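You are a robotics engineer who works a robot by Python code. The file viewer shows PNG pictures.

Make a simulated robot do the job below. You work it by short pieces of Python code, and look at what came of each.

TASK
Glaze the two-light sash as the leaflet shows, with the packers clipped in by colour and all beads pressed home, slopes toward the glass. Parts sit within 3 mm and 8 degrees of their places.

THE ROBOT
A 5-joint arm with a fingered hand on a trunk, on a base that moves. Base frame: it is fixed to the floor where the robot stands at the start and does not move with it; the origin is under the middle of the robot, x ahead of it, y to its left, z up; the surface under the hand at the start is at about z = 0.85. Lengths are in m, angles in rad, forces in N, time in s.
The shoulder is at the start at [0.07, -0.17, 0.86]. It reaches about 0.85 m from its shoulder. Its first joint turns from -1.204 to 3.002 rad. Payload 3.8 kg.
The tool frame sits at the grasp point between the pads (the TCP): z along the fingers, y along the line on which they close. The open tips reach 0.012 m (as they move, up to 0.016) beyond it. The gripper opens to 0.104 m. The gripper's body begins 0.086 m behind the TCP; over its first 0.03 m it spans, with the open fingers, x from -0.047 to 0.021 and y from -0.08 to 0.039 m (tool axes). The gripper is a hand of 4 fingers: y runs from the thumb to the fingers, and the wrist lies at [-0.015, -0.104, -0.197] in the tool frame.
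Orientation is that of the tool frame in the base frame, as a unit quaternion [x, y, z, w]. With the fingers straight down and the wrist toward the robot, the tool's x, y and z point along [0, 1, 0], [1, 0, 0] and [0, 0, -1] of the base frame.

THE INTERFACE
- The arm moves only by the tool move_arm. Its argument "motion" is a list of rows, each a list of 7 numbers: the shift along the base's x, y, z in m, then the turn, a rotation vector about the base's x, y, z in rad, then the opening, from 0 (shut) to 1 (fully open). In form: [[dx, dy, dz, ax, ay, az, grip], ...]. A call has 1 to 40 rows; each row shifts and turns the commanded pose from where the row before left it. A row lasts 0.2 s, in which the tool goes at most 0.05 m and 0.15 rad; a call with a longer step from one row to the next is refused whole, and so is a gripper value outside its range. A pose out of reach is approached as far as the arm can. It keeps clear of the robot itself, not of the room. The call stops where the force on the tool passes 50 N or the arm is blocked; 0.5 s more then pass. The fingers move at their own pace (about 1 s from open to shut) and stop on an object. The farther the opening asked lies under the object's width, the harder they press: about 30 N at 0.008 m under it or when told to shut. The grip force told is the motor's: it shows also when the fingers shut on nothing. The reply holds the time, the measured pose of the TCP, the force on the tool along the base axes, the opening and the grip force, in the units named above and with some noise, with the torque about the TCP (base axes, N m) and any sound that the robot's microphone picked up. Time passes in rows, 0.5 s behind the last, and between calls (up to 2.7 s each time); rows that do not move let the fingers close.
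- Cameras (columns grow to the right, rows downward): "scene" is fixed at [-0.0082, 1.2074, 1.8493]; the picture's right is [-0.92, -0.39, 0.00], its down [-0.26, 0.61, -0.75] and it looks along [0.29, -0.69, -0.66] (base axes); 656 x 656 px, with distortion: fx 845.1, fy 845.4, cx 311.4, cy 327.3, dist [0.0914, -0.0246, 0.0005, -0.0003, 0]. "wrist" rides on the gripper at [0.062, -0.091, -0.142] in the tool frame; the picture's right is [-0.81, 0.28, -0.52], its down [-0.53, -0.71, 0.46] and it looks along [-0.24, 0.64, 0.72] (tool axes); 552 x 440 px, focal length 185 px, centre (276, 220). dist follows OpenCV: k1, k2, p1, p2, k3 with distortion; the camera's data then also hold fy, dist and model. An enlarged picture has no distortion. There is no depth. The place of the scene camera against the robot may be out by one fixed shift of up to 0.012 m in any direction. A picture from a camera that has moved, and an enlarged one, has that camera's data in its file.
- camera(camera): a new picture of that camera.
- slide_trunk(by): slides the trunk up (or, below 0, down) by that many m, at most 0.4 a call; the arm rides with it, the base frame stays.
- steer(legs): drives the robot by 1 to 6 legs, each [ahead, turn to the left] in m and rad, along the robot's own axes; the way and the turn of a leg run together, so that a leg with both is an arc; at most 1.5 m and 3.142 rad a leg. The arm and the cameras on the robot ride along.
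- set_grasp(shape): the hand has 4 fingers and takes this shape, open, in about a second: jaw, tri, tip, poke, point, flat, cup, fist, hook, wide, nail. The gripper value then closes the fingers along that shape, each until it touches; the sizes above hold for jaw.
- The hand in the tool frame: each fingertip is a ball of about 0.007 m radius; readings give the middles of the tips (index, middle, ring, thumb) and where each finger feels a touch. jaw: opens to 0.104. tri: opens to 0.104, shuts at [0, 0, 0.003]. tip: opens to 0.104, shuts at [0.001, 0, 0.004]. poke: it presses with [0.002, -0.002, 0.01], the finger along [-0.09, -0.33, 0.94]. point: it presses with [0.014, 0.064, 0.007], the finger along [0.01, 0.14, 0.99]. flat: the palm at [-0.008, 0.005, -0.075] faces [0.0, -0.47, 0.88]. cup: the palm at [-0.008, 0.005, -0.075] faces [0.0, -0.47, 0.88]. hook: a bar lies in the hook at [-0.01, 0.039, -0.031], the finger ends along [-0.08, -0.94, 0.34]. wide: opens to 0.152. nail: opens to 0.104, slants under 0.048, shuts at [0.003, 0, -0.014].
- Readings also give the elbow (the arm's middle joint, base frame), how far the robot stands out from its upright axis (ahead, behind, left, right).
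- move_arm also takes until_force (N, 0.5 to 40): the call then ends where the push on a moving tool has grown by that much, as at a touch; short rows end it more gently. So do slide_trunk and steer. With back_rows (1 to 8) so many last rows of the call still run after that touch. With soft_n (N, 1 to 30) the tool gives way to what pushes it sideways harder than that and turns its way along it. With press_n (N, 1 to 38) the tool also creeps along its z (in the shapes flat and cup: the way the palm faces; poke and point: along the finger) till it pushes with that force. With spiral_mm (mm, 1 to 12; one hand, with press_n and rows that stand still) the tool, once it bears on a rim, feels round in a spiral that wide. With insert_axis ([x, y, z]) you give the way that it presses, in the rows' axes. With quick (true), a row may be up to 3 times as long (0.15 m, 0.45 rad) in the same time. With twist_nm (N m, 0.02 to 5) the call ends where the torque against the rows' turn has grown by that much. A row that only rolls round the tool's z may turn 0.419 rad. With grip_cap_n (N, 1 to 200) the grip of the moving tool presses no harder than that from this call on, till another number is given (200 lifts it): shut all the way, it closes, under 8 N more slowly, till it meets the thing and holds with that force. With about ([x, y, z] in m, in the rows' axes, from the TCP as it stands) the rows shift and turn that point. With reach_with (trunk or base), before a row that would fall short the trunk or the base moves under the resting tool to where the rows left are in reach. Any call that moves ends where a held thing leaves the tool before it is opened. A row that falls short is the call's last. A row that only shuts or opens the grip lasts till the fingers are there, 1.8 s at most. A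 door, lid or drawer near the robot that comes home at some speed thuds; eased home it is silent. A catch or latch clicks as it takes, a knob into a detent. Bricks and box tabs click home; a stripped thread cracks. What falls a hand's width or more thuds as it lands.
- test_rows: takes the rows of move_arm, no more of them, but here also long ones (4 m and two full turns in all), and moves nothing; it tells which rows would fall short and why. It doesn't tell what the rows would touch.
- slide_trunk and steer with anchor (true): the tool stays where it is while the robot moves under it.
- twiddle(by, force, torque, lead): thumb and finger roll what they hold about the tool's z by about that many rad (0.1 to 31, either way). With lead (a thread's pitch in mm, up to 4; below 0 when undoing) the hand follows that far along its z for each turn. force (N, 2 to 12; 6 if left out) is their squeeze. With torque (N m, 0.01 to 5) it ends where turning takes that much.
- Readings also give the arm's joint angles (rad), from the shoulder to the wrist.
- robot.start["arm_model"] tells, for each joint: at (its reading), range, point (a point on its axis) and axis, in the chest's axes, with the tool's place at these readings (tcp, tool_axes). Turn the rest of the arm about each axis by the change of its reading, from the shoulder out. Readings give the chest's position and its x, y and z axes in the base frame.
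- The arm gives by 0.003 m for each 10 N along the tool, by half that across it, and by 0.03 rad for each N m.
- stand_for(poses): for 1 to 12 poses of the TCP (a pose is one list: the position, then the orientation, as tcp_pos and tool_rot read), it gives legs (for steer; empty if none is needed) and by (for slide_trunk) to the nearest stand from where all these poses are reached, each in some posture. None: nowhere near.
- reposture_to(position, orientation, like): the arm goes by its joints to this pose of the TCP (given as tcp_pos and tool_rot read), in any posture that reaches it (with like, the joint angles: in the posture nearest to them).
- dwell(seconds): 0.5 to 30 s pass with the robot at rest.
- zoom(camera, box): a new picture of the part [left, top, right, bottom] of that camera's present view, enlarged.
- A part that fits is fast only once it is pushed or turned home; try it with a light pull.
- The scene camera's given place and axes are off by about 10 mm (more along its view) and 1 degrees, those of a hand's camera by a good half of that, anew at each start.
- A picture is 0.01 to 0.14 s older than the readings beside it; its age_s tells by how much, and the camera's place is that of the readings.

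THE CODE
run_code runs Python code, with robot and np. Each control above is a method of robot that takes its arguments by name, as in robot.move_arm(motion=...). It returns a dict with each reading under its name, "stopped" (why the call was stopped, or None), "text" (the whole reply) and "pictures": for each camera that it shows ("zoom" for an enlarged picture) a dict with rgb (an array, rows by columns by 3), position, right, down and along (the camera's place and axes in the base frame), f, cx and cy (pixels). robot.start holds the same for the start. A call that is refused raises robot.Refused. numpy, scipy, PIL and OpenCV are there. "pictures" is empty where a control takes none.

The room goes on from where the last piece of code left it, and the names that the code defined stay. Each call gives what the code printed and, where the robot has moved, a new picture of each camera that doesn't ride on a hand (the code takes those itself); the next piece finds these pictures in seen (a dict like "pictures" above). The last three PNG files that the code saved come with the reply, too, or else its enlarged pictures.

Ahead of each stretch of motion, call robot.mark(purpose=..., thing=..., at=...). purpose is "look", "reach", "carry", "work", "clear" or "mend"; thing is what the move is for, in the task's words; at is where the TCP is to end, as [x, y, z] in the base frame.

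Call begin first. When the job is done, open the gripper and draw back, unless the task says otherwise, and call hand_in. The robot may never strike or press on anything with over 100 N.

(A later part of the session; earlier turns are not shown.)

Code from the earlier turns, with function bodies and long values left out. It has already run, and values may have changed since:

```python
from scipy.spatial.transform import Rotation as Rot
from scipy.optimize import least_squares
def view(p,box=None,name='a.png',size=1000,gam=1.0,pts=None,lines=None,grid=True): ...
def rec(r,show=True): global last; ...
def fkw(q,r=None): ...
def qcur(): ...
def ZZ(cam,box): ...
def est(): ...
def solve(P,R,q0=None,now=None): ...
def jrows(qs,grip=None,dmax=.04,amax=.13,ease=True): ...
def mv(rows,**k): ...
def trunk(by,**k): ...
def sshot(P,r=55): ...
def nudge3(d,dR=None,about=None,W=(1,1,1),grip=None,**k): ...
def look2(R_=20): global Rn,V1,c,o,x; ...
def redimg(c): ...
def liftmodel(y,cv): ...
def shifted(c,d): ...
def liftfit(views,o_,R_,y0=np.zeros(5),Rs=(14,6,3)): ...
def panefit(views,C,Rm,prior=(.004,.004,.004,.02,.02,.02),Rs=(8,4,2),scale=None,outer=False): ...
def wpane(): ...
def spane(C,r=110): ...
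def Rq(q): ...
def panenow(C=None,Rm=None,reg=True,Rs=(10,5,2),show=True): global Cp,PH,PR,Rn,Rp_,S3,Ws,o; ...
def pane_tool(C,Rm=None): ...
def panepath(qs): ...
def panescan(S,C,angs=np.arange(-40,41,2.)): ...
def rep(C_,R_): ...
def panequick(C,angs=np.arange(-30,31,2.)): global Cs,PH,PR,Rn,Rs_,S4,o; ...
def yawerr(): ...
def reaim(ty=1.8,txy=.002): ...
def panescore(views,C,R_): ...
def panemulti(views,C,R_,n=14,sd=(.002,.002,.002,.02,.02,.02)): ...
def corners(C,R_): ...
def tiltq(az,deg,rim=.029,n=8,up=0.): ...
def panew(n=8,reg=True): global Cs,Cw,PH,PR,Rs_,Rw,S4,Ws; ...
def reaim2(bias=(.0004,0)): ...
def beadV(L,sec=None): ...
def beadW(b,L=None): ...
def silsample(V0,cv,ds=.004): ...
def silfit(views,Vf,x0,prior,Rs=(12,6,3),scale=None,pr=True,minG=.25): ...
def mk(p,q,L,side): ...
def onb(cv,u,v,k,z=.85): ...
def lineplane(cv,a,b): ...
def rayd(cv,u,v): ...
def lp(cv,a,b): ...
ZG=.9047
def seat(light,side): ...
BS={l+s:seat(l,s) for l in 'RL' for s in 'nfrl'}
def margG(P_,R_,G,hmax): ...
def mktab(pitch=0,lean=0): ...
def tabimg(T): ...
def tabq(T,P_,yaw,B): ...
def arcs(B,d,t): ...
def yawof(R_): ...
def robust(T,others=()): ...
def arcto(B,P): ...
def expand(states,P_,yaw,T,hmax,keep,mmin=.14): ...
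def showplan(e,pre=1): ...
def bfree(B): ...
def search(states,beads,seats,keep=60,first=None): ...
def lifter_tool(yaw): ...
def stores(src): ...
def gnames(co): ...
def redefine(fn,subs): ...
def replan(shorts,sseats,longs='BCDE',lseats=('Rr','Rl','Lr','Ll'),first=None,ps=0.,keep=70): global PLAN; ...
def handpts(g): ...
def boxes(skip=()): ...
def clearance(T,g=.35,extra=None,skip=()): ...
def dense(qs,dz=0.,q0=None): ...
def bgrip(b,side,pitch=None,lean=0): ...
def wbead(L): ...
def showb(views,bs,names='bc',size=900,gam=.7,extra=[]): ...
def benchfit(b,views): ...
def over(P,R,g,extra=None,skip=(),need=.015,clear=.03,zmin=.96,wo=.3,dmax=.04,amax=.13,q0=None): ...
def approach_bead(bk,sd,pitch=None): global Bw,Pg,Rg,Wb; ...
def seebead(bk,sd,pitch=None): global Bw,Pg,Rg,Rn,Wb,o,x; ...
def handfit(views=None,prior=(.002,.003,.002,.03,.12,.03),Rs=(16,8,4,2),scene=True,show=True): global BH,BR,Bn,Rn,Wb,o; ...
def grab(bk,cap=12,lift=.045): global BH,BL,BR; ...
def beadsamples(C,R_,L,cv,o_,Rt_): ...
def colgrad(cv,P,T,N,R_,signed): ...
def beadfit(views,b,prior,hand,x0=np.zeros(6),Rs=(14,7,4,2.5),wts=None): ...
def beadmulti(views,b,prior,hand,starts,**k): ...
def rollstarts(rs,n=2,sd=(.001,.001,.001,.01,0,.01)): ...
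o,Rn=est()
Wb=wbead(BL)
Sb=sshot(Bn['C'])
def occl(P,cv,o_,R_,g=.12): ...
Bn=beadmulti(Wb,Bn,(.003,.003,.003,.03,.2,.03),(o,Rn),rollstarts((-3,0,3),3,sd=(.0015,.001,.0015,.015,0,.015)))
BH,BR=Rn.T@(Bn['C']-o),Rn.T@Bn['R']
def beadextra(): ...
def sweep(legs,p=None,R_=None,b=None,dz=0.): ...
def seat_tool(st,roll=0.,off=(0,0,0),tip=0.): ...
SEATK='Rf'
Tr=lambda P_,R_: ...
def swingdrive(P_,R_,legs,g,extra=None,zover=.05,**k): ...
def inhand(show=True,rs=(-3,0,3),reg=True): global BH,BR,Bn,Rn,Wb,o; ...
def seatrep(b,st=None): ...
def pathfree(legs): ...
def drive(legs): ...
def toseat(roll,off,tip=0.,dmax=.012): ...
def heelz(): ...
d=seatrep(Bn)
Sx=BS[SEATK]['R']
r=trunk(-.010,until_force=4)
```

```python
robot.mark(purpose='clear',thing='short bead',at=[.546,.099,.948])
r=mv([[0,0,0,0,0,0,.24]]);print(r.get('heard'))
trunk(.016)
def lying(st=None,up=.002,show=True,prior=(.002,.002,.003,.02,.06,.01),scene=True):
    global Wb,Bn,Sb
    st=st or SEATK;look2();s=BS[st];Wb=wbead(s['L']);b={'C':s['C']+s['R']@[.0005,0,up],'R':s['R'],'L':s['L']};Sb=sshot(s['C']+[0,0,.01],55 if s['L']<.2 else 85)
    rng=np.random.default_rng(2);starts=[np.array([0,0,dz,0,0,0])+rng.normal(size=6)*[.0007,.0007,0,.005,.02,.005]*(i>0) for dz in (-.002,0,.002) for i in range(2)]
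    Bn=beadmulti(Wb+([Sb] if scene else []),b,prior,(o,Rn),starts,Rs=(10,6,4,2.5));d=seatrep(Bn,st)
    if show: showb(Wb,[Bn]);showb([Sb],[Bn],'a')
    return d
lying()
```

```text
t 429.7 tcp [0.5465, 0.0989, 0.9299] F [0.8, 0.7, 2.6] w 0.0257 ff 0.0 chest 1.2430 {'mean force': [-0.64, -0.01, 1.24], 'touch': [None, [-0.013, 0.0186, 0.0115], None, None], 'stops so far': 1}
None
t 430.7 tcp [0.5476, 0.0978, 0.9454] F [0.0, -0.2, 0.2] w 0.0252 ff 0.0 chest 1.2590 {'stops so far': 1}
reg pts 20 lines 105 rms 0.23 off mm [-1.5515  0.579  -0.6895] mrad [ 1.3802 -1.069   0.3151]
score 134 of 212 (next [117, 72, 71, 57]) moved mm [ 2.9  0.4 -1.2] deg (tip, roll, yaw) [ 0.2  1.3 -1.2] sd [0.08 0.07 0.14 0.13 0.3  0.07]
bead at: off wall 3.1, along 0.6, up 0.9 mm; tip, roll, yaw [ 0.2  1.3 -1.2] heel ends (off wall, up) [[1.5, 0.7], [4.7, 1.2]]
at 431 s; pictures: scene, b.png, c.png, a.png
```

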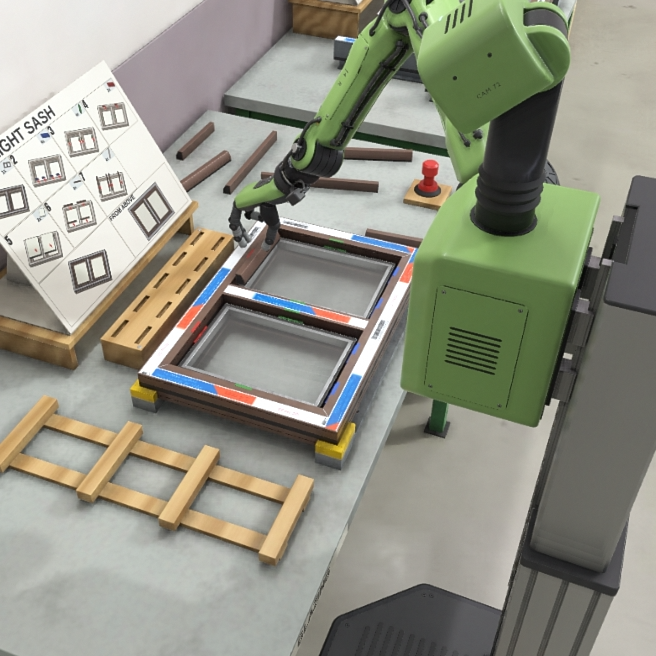

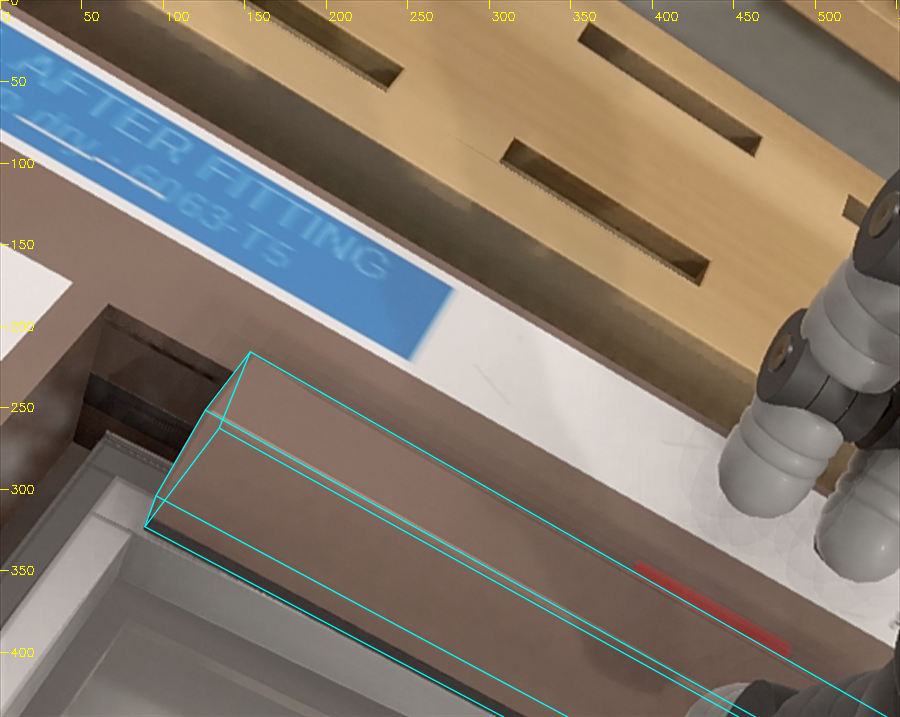

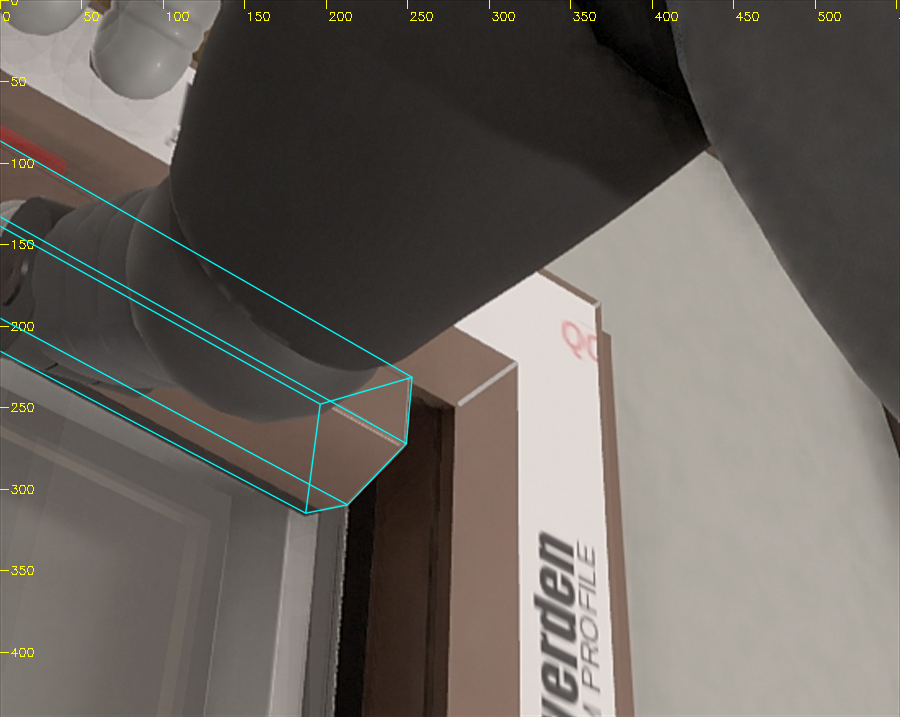

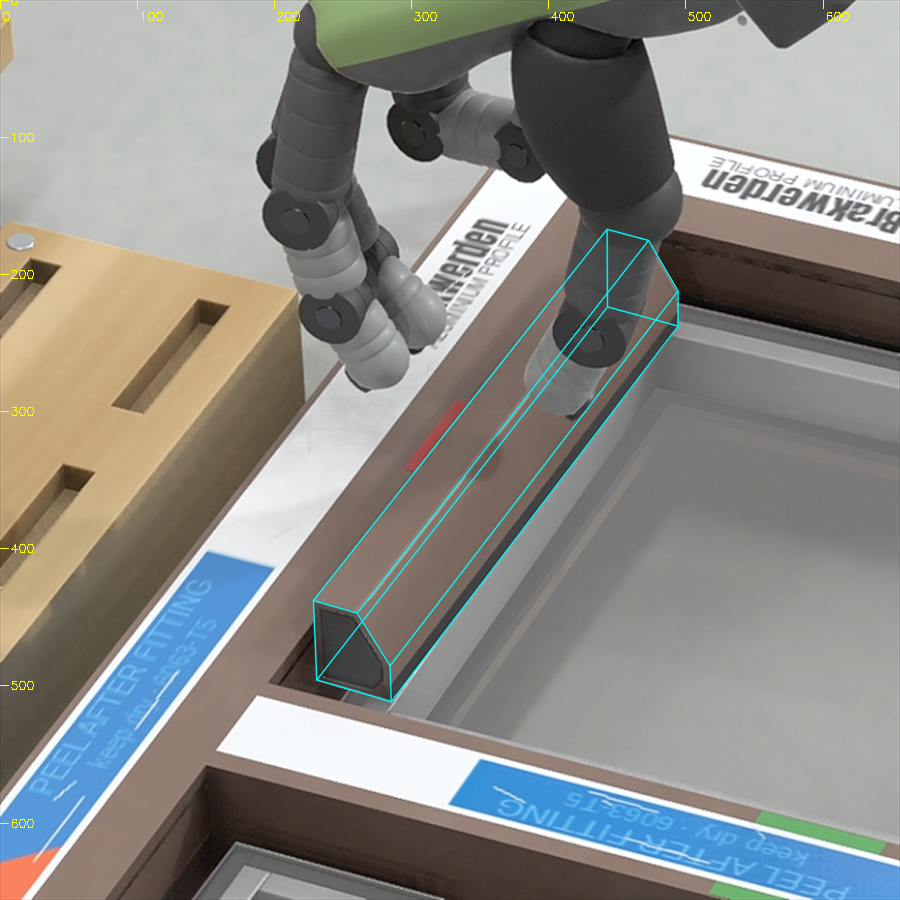

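```python
TIPM=np.array([-.0005,-.0005,.0036])
def overtop(b,v=0.,grip=0.):
    o_,R_=est();T_=b['C']+b['R']@[.0052,v,.022];d=T_-(o_+R_@TIPM);d[2]=0;nudge3(d,about=TIPM,grip=grip);o_,R_=est();return (o_+R_@TIPM)[2]-T_[2]-.0068
robot.mark(purpose='work',thing='press the short bead home',at=[float(v) for v in BS[SEATK]['C']+BS[SEATK]['R']@[.005,0,.032]])
gap=overtop(Bn);r=mv([[0,0,0,0,0,0,0.]]) if last['gripper_width']>.004 else last;print(gap,r['fingertips'])
r=trunk(-gap-.004,until_force=2.5);print(r.get('heard'))
d=lying(show=False)
nudge3(BS[SEATK]['R']@np.array([-d[0]-.001,-d[1],0]),about=TIPM);print(last.get('heard'))
d=lying()
```

```text
turn given up (deg) [ 0.0311 -0.0493  0.0255]
t 431.3 tcp [0.5469, 0.0997, 0.945] F [0.0, -0.5, 0.1] w 0.0128 ff 0.0 chest 1.2590 {'stops so far': 1}
t 432.1 tcp [0.5467, 0.1, 0.9448] F [-0.1, 0.0, -0.5] w 0.0 ff 8.8 chest 1.2590 {'mean force': [0.52, -0.05, -0.12], 'stops so far': 1}
0.006637850077812841 [[0.0095, 0.0034, 0.0041], [-0.0085, 0.0038, 0.0044], [-0.0247, -0.0072, -0.0557], [0.0005, -0.0068, 0.0024]]
t 433.5 tcp [0.5476, 0.1002, 0.9387] F [-0.2, 1.0, 1.5] w 0.0 ff 12.2 chest 1.2528 {'stopped': 'the force on the tool changed by as much as was asked; the commanded pose is now the measured one', 'stops so far': 1}
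None
reg pts 19 lines 99 rms 0.15 off mm [-1.5023  1.4507  0.4802] mrad [ 2.0354 -1.0541  0.0283]
score 122 of 210 (next [111, 82, 82, 74]) moved mm [ 2.6  1.5 -1.4] deg (tip, roll, yaw) [ 0.2  1.5 -1.4] sd [0.08 0.07 0.13 0.11 0.34 0.06]
bead at: off wall 2.7, along 1.8, up 0.9 mm; tip, roll, yaw [ 0.2  1.5 -1.4] heel ends (off wall, up) [[0.9, 0.6], [4.6, 1.1]]
turn given up (deg) [-0.2199  0.3249 -0.18  ]
t 434.2 tcp [0.5501, 0.1025, 0.9376] F [0.4, -0.7, 2.1] w 0.0 ff 4.9 chest 1.2528 {'stops so far': 1}
None
reg pts 18 lines 99 rms 0.14 off mm [-0.732   1.8141 -1.3031] mrad [ 1.6767 -0.6196  1.5369]
score 114 of 211 (next [113, 111, 108, 106]) moved mm [ 0.1 -0.5 -1.3] deg (tip, roll, yaw) [ 0.3 -2.8 -0.7] sd [0.08 0.07 0.12 0.11 0.41 0.06]
bead at: off wall 1.2, along -0.3, up 0.3 mm; tip, roll, yaw [ 0.3 -2.8 -0.7] heel ends (off wall, up) [[0.3, -0.1], [2.1, 0.7]]
at 434 s; pictures: scene, b.png, c.png, a.png
```

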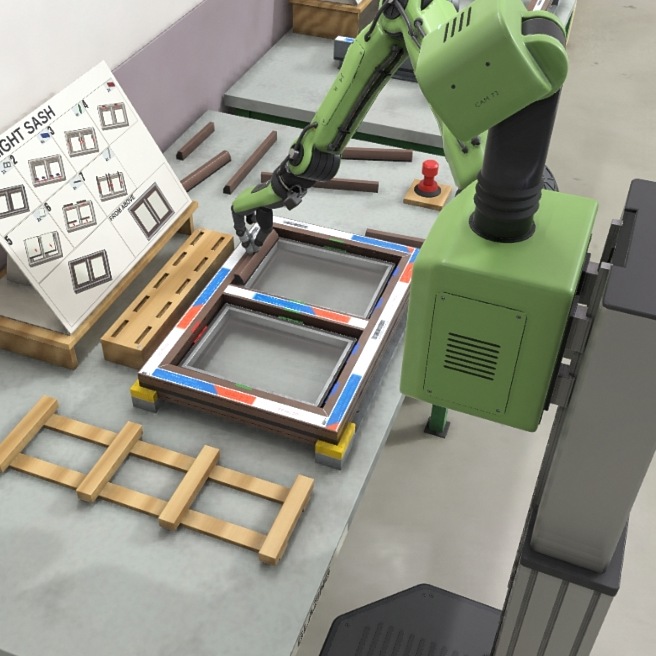

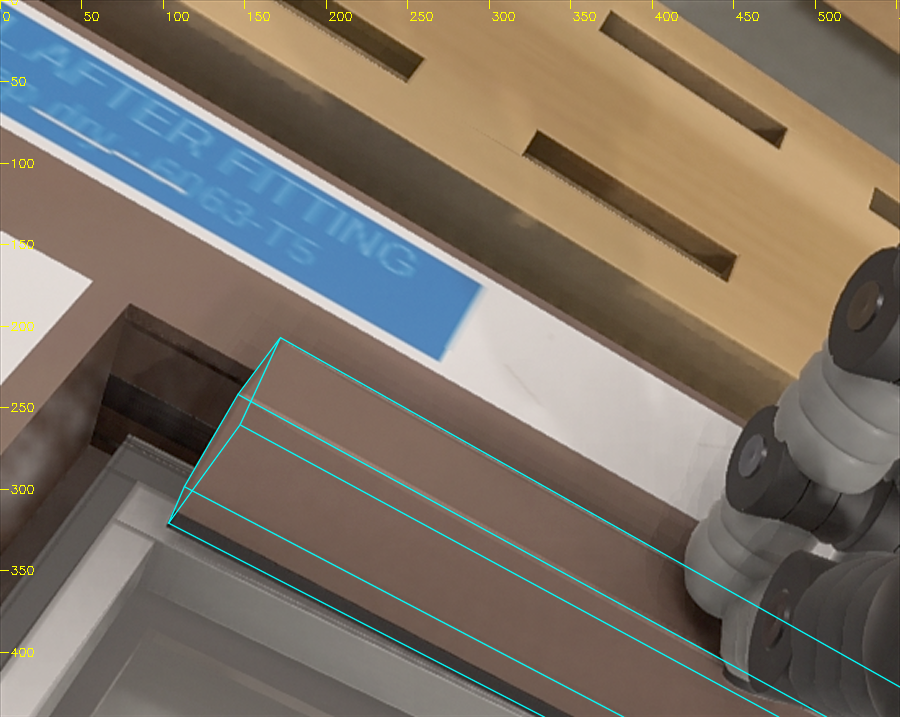

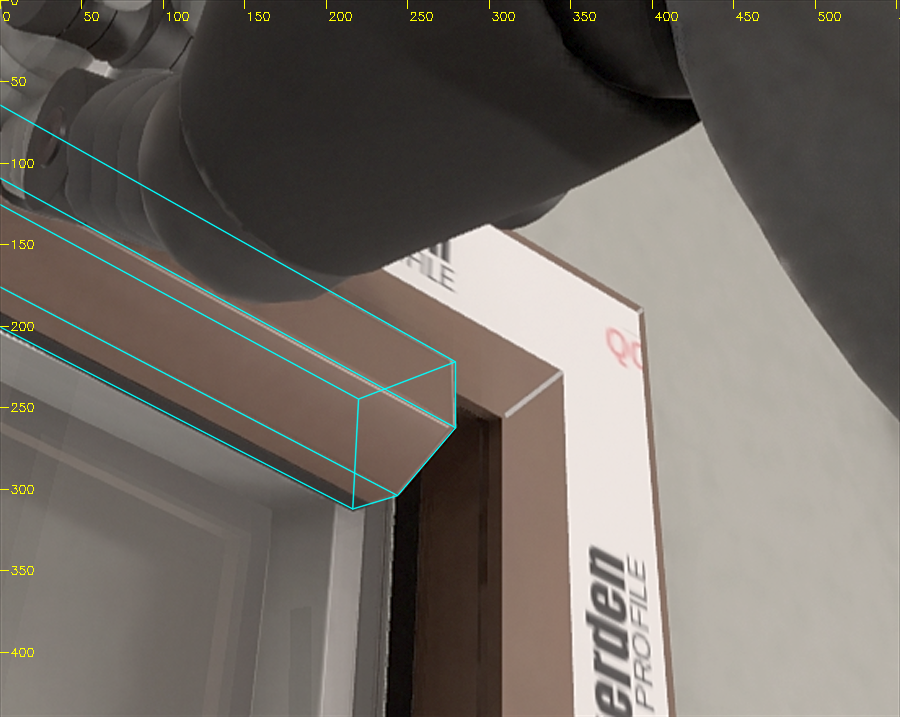

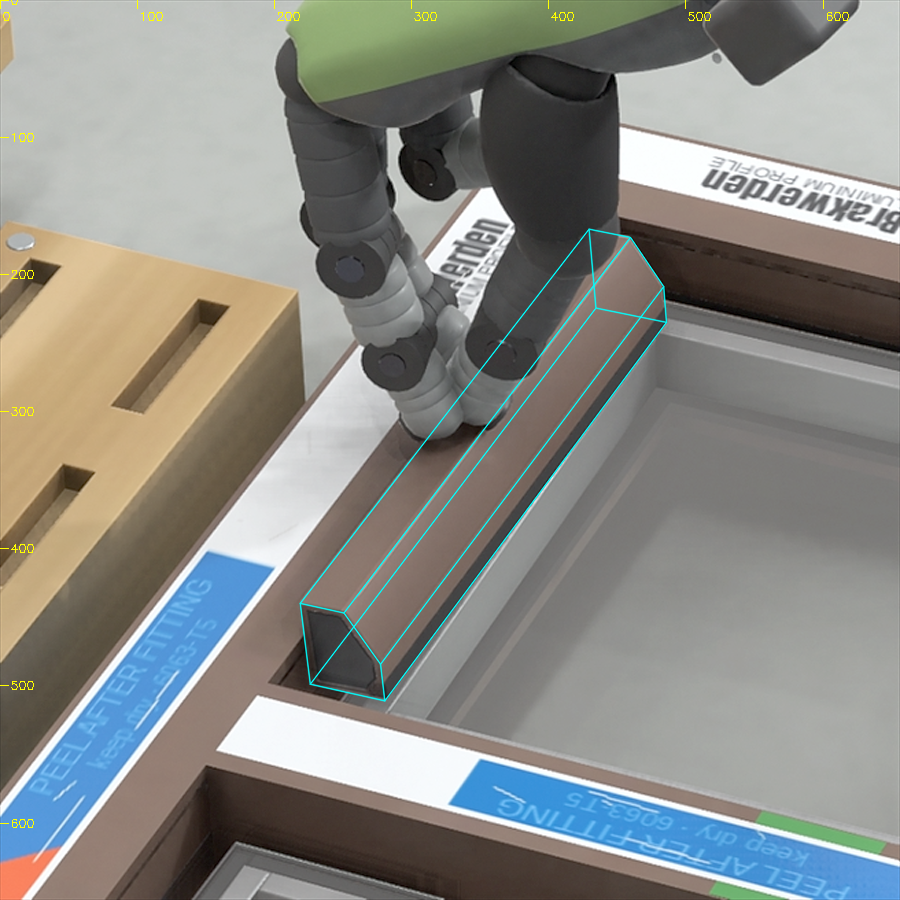

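```python
r=trunk(-.009,until_force=22);print(r['text']);d=lying()
```

```text
t 435.6 tcp [0.5539, 0.1023, 0.937] F [-7.7, -1.1, 17.7] w 0.0 ff 5.2 chest 1.2450 {'stopped': 'the force on the tool changed by as much as was asked; the commanded pose is now the measured one', 'touch': [None, None, None, [-0.0019, -0.0083, 0.0074]], 'stops so far': 1}
time_s: 435.6
tcp_pos: [0.5539, 0.1023, 0.937]
tool_rot: [0.71, 0.703, 0.016, 0.009]
contact_force: [-7.7, -1.1, 17.7]
torque: [-0.04, 0.19, 0.03]
gripper_width: 0.0
finger_force: 5.2
shape: tri
fingertips: [[0.0089, -0.0021, 0.0024], [-0.0095, -0.0013, 0.0038], [-0.0255, -0.0052, -0.0628], [-0.0007, -0.0079, 0.0034]]
touch: [-, -, -, [-0.0019, -0.0083, 0.0074]]
joint angles: [-0.89, 2.353, 0.0, 1.899, 0.0, -0.328, 2.37]
elbow: [0.3076, 0.0431, 1.3696]
trunk travel left (down, up): [-0.7, 0.24]
robot x, y, heading: [0.0307, 0.4546, -0.001]
stands out: [0.565, 0.272, 0.309, 0.483]
chest position: [0.0251, 0.4518, 1.245]
chest axes: [[1.0, 0.0029, 0.0032], [-0.0029, 1.0, -0.0011], [-0.0032, 0.0011, 1.0]]
stops so far: 1
stopped: the force on the tool changed by as much as was asked; the commanded pose is now the measured one
reg pts 16 lines 96 rms 0.19 off mm [-0.2369  0.4491 -0.7829] mrad [ 0.1959 -1.7279  1.1759]
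score 108 of 208 (next [108, 106, 105, 104]) moved mm [-0.7 -1.3 -1.5] deg (tip, roll, yaw) [ 0.3 -5.3 -0.2] sd [0.08 0.07 0.13 0.11 0.43 0.07]
bead at: off wall 1.1, along -1.2, up -0.2 mm; tip, roll, yaw [ 0.3 -5.3 -0.2] heel ends (off wall, up) [[0.9, -0.6], [1.3, 0.2]]
at 436 s; pictures: scene, b.png, c.png, a.png
```

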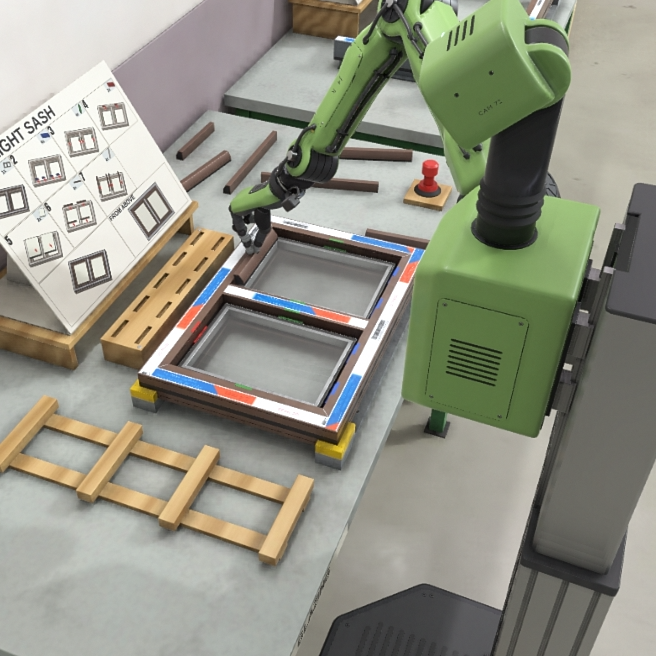

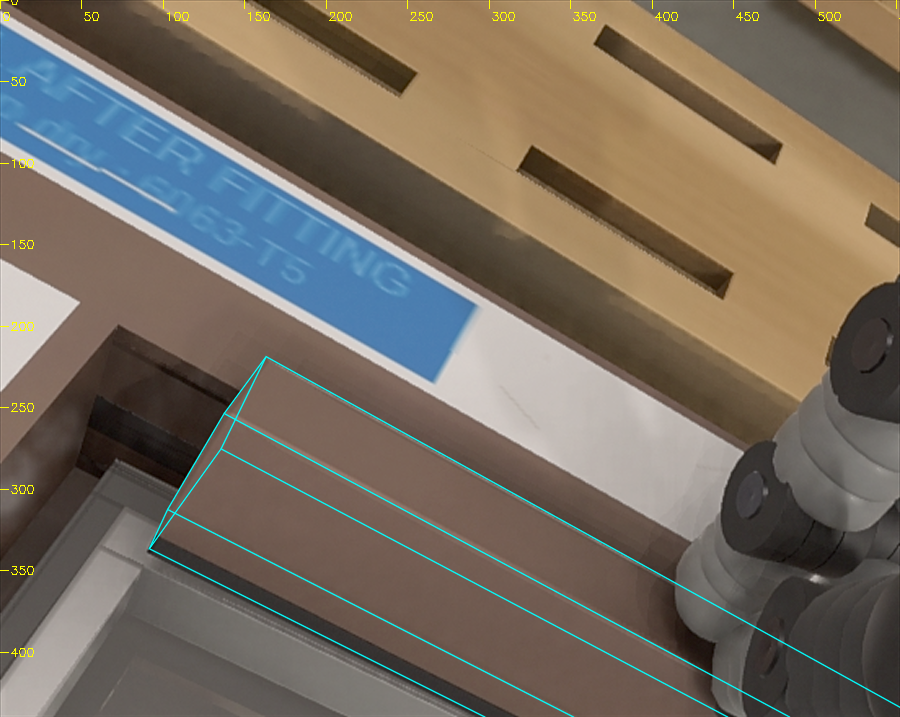

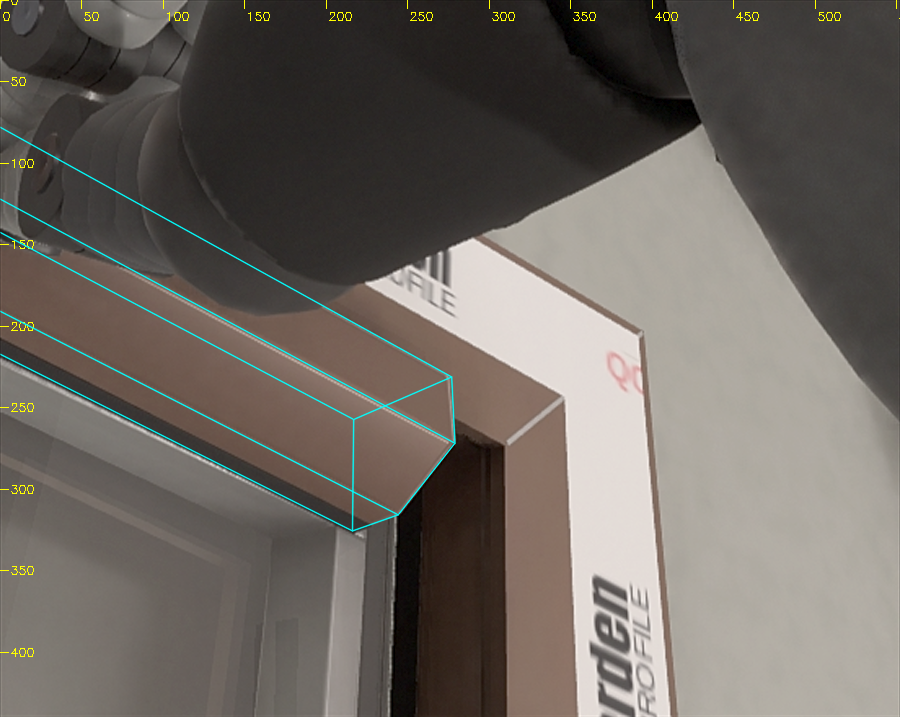

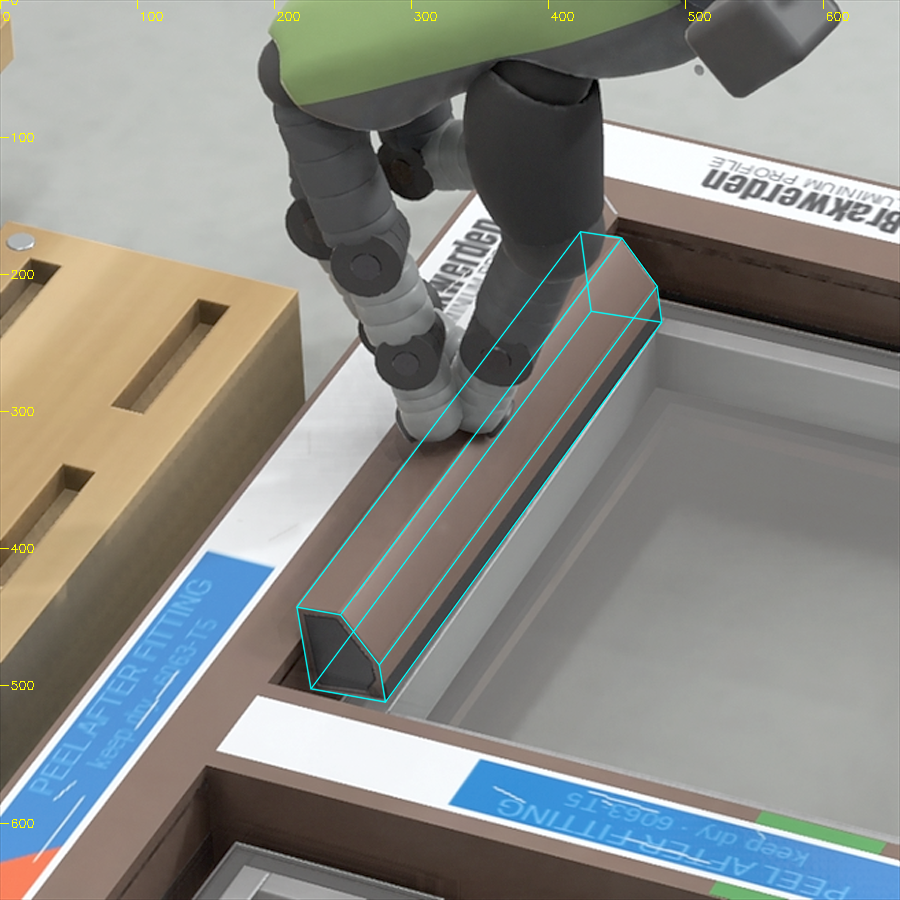

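```python
r=trunk(.0052);print(r.get('heard'));d=lying()
```

```text
t 436.4 tcp [0.555, 0.1026, 0.9402] F [-0.5, 0.3, -0.6] w 0.0 ff 7.3 chest 1.2528 {'stops so far': 1}
None
reg pts 16 lines 95 rms 0.48 off mm [-0.2277  1.8658 -0.6368] mrad [ 1.1759 -2.9524  2.8001]
score 116 of 207 (next [114, 106, 106, 106]) moved mm [-1.  -1.6 -1.3] deg (tip, roll, yaw) [-0.1 -7.1  0.3] sd [0.08 0.07 0.13 0.11 0.43 0.06]
bead at: off wall 1.2, along -1.7, up -0.2 mm; tip, roll, yaw [-0.1 -7.1  0.3] heel ends (off wall, up) [[1.7, -0.0], [0.8, -0.3]]
at 437 s; pictures: scene, b.png, c.png, a.png
```

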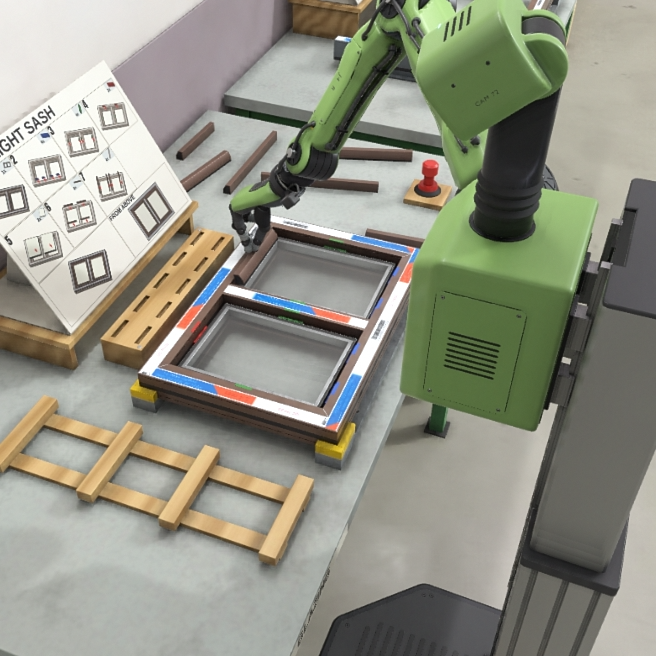

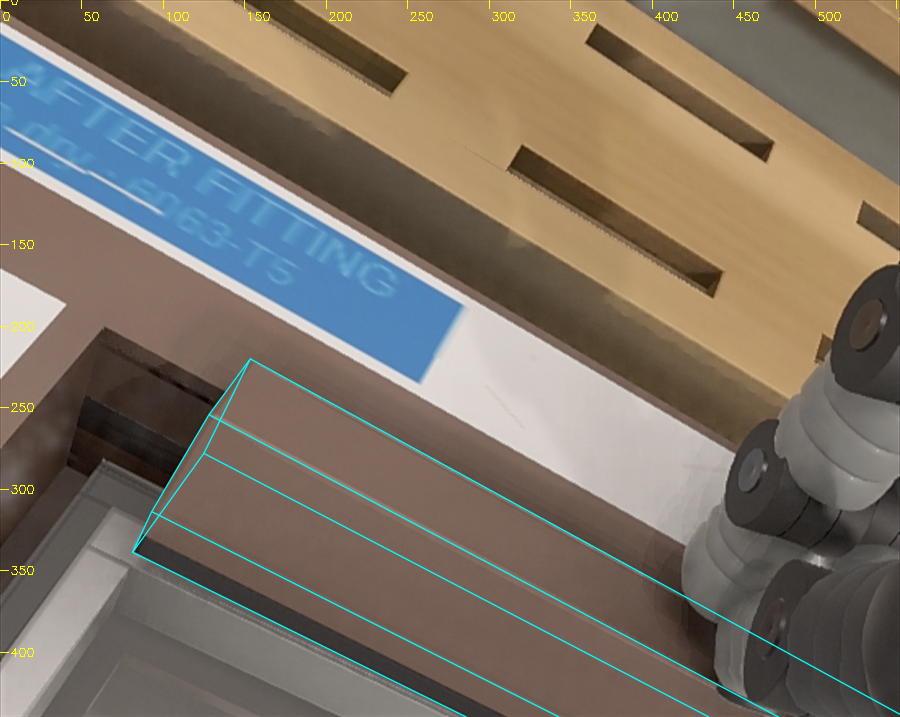

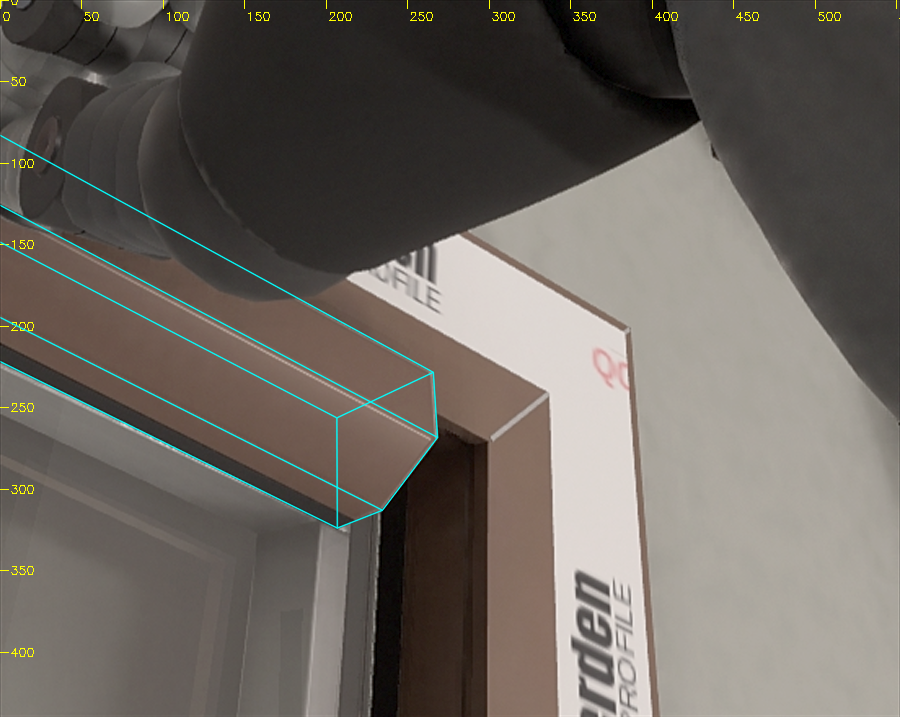

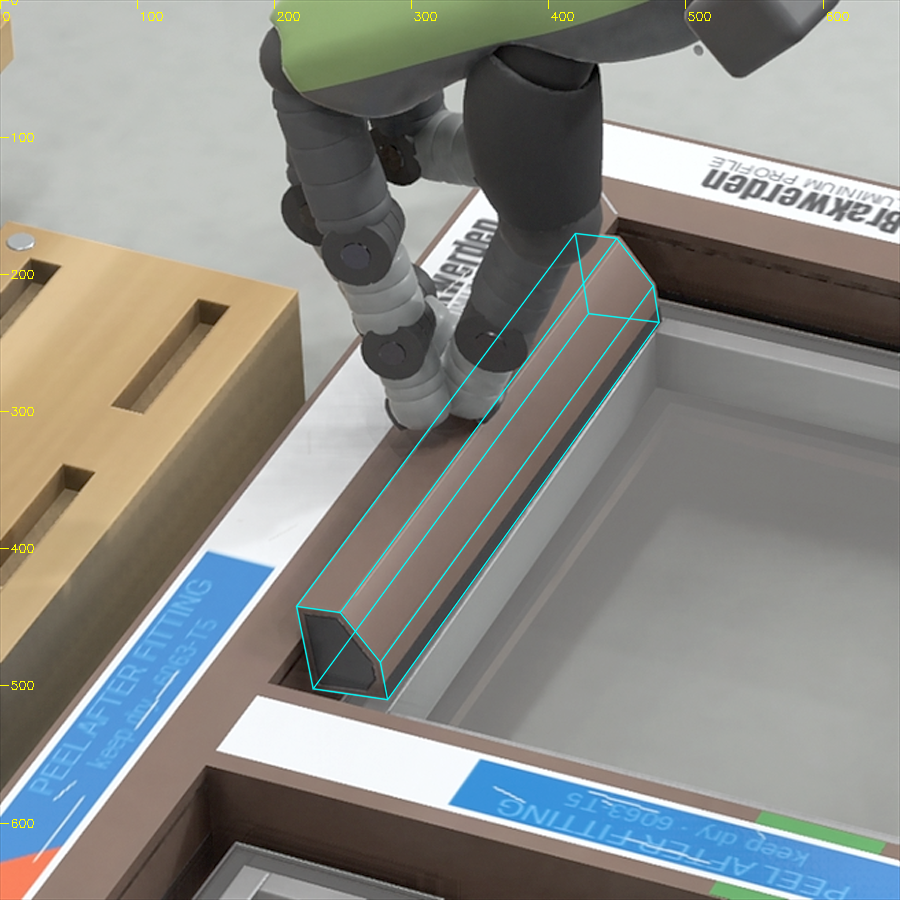

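```python
robot.mark(purpose='mend',thing='push the short bead flush to the wall',at=[float(v) for v in BS[SEATK]['C']+BS[SEATK]['R']@[.029,0,.015]])
Sx=BS[SEATK]['R'];S0=BS[SEATK]['C'];FING=np.array([0,.0036,.004])
def inseat(pt): o_,R_=est();return Sx.T@(o_+R_@pt-S0)
def path3(ds,about,grip=None,dmax=.012,W=(1,1,1),**k):
    q0=qcur();p0,R0=fkw(q0);a=np.array(about);qs=[];qq=q0
    for d in ds:
        Pt=p0+R0@a+np.array(d)
        def f(q):
            p,r=fkw(q);return np.r_[p+r@a-Pt,.005*np.array(W)*Rot.from_matrix(r@R0.T).as_rotvec()]
        qq=least_squares(f,qq,xtol=1e-12,ftol=1e-12,gtol=1e-14).x;qs.append(qq)
    print('turn given up',np.round(np.degrees(Rot.from_matrix(fkw(qq)[1]@R0.T).as_rotvec()),1));rows,path=jrows(qs,grip=grip,dmax=dmax);return mv(rows,**k)
f0=inseat(FING);print(f0*1e3)
path3([Sx@[.004,0,.003],Sx@[.018-f0[0],0,.002],Sx@[.030-f0[0],-.0017-f0[1],.0115-f0[2]]],FING)
look2();f0=inseat(FING);print(f0*1e3,last['fingertips'])
r=path3([Sx@[.0225-f0[0],0,.0115-f0[2]]],FING,dmax=.003,until_force=4);print(r.get('heard'));d=lying();print(inseat(FING)*1e3)
```

```text
[-3.4074 -2.0599 30.4531]
turn given up [-0.1  0.1 -0. ]
t 438.4 tcp [0.52, 0.1009, 0.9214] F [-1.0, -0.2, 0.6] w 0.0 ff 12.2 chest 1.2530 {'touch': [None, [-0.007, 0.0217, -0.0012], None, None], 'stops so far': 1}
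reg pts 20 lines 110 rms 0.26 off mm [-2.0584  1.2133  0.0406] mrad [ 1.107  -1.7113  0.6504]
[31.3897 -1.2809 12.0318] [[0.0085, 0.0031, 0.0039], [-0.0078, 0.0009, 0.0024], [-0.0256, -0.0042, -0.0664], [0.0008, -0.0027, 0.0022]]
turn given up [-0.4  0.7 -0.3]
t 439.6 tcp [0.5224, 0.101, 0.9202] F [-4.4, -1.2, 3.1] w 0.0 ff 11.8 chest 1.2542 {'stopped': "stopped in row 3: the force on the tool changed by as much as was asked; the commanded pose now lies on the row's line, as far along as the tool got", 'touch': [None, [-0.0071, 0.0198, -0.0024], None, None], 'stops so far': 1, 'stopped in row 3': "the force on the tool changed by as much as was asked; the commanded pose now lies on the row's line, as far along as the tool got"}
None
reg pts 18 lines 107 rms 0.15 off mm [-0.5527  0.7845  0.0333] mrad [ 0.6786 -1.3936  1.442 ]
score 77 of 196 (next [76, 76, 76, 75]) moved mm [-1.7 -0.8 -2.5] deg (tip, roll, yaw) [ 0.  -6.8  0.5] sd [0.21 0.11 0.28 0.25 0.48 0.2 ]
bead at: off wall 0.5, along -0.8, up -1.4 mm; tip, roll, yaw [ 0.  -6.8  0.5] heel ends (off wall, up) [[1.1, -1.4], [-0.1, -1.4]]
[28.8615 -1.6168 11.9751]
at 440 s; pictures: scene, b.png, c.png, a.png
```

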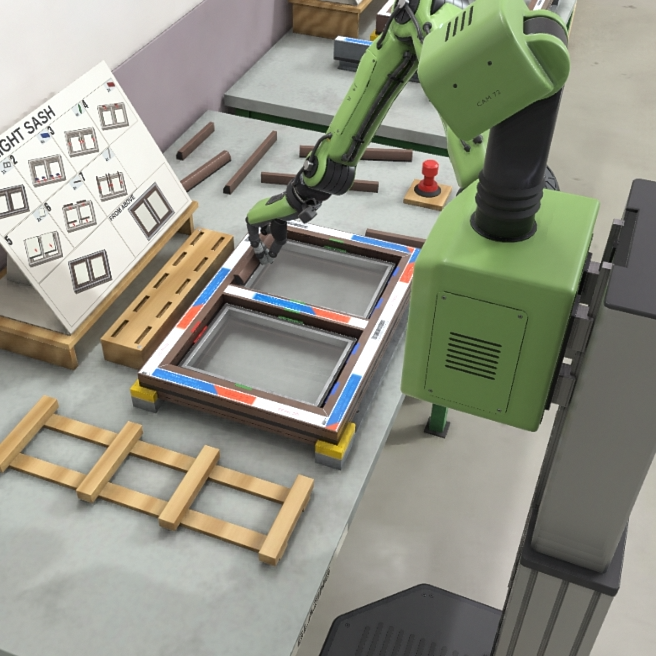

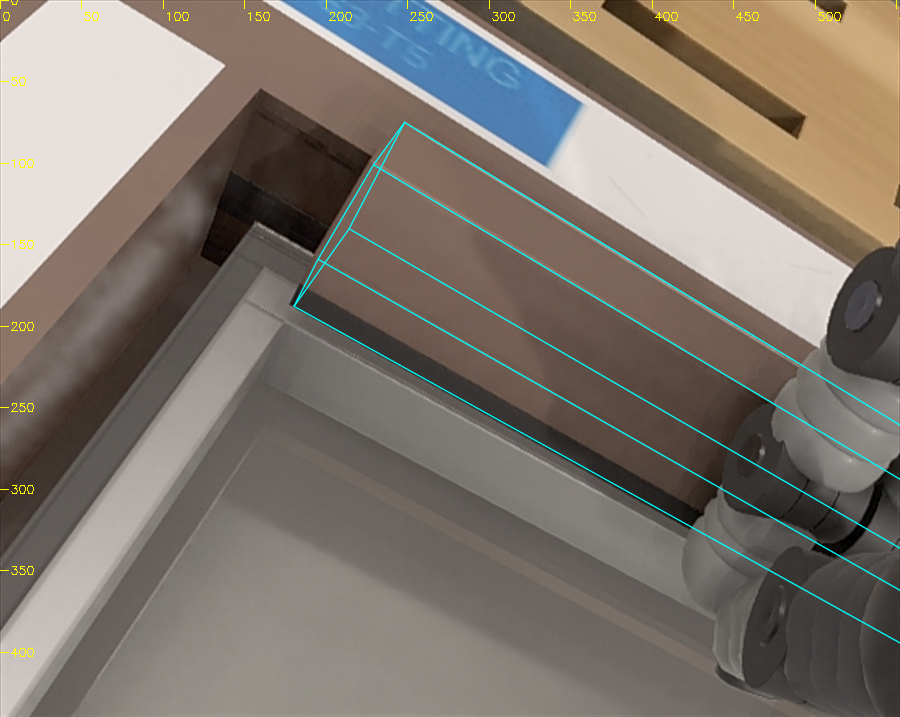

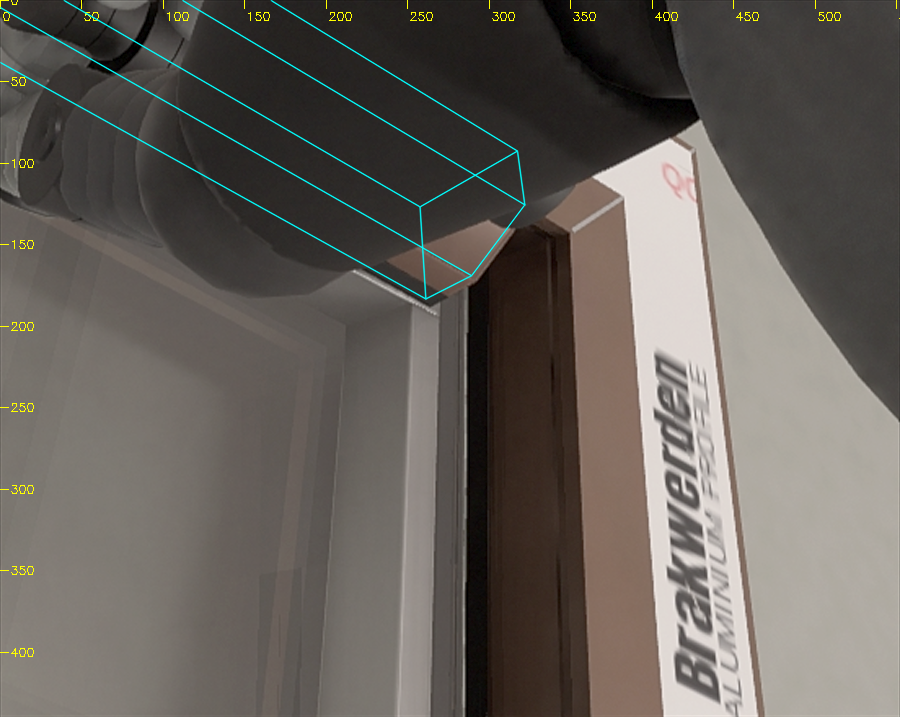

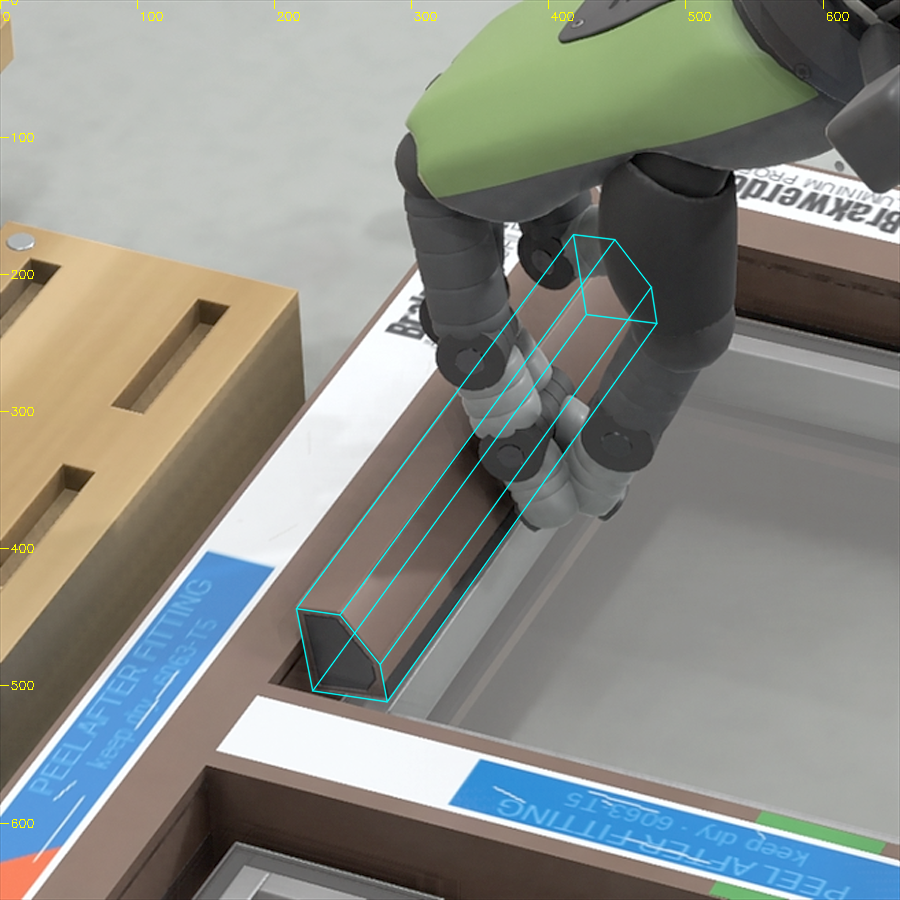

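```python
THB=np.array([0,-.006,.0028]);t0_=inseat(THB);print(t0_*1e3)
path3([Sx@[.002,0,.006],Sx@[-.006,0,.0345-t0_[2]],Sx@[.012-t0_[0],-.0015-t0_[1],.0335-t0_[2]]],THB)
look2();print(inseat(THB)*1e3,last['fingertips'])
r=trunk(-.008,until_force=3);print(r.get('heard'));d=lying();print(inseat(THB)*1e3,last['fingertips'])
```

```text
[38.4848 -1.9116 12.9269]
turn given up [ 0.6 -0.9  0.5]
t 441.6 tcp [0.5495, 0.1, 0.941] F [-0.6, -0.1, -0.1] w 0.0 ff 12.3 chest 1.2531 {'stops so far': 1}
reg pts 18 lines 97 rms 0.14 off mm [-1.427   1.6179 -0.7059] mrad [ 0.9267 -0.7785  1.3988]
[11.1723 -0.2441 33.1078] [[0.0085, 0.0031, 0.0039], [-0.0079, 0.0007, 0.0021], [-0.0256, -0.0042, -0.0664], [0.0015, -0.0026, 0.0018]]
t 442.7 tcp [0.5496, 0.0995, 0.9387] F [1.1, -1.1, 2.4] w 0.0 ff 11.4 chest 1.2513 {'stopped': 'the force on the tool changed by as much as was asked; the commanded pose is now the measured one', 'heard': 'snap', 'stops so far': 1}
snap
reg pts 18 lines 98 rms 0.18 off mm [-0.8399  1.0351  0.7313] mrad [ 0.8662 -1.7547  0.8493]
score 121 of 212 (next [120, 120, 120, 120]) moved mm [-0.3 -0.1 -0.9] deg (tip, roll, yaw) [0.2 1.3 0.1] sd [0.08 0.07 0.13 0.11 0.33 0.06]
bead at: off wall -0.1, along -0.0, up 1.3 mm; tip, roll, yaw [0.2 1.3 0.1] heel ends (off wall, up) [[-0.0, 1.0], [-0.2, 1.5]]
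[10.2575 -0.0208 30.5445] [[0.0085, 0.0031, 0.0039], [-0.0079, 0.0007, 0.0021], [-0.0256, -0.0042, -0.0664], [0.0015, -0.0026, 0.0018]]
at 443 s; pictures: scene, b.png, c.png, a.png
```

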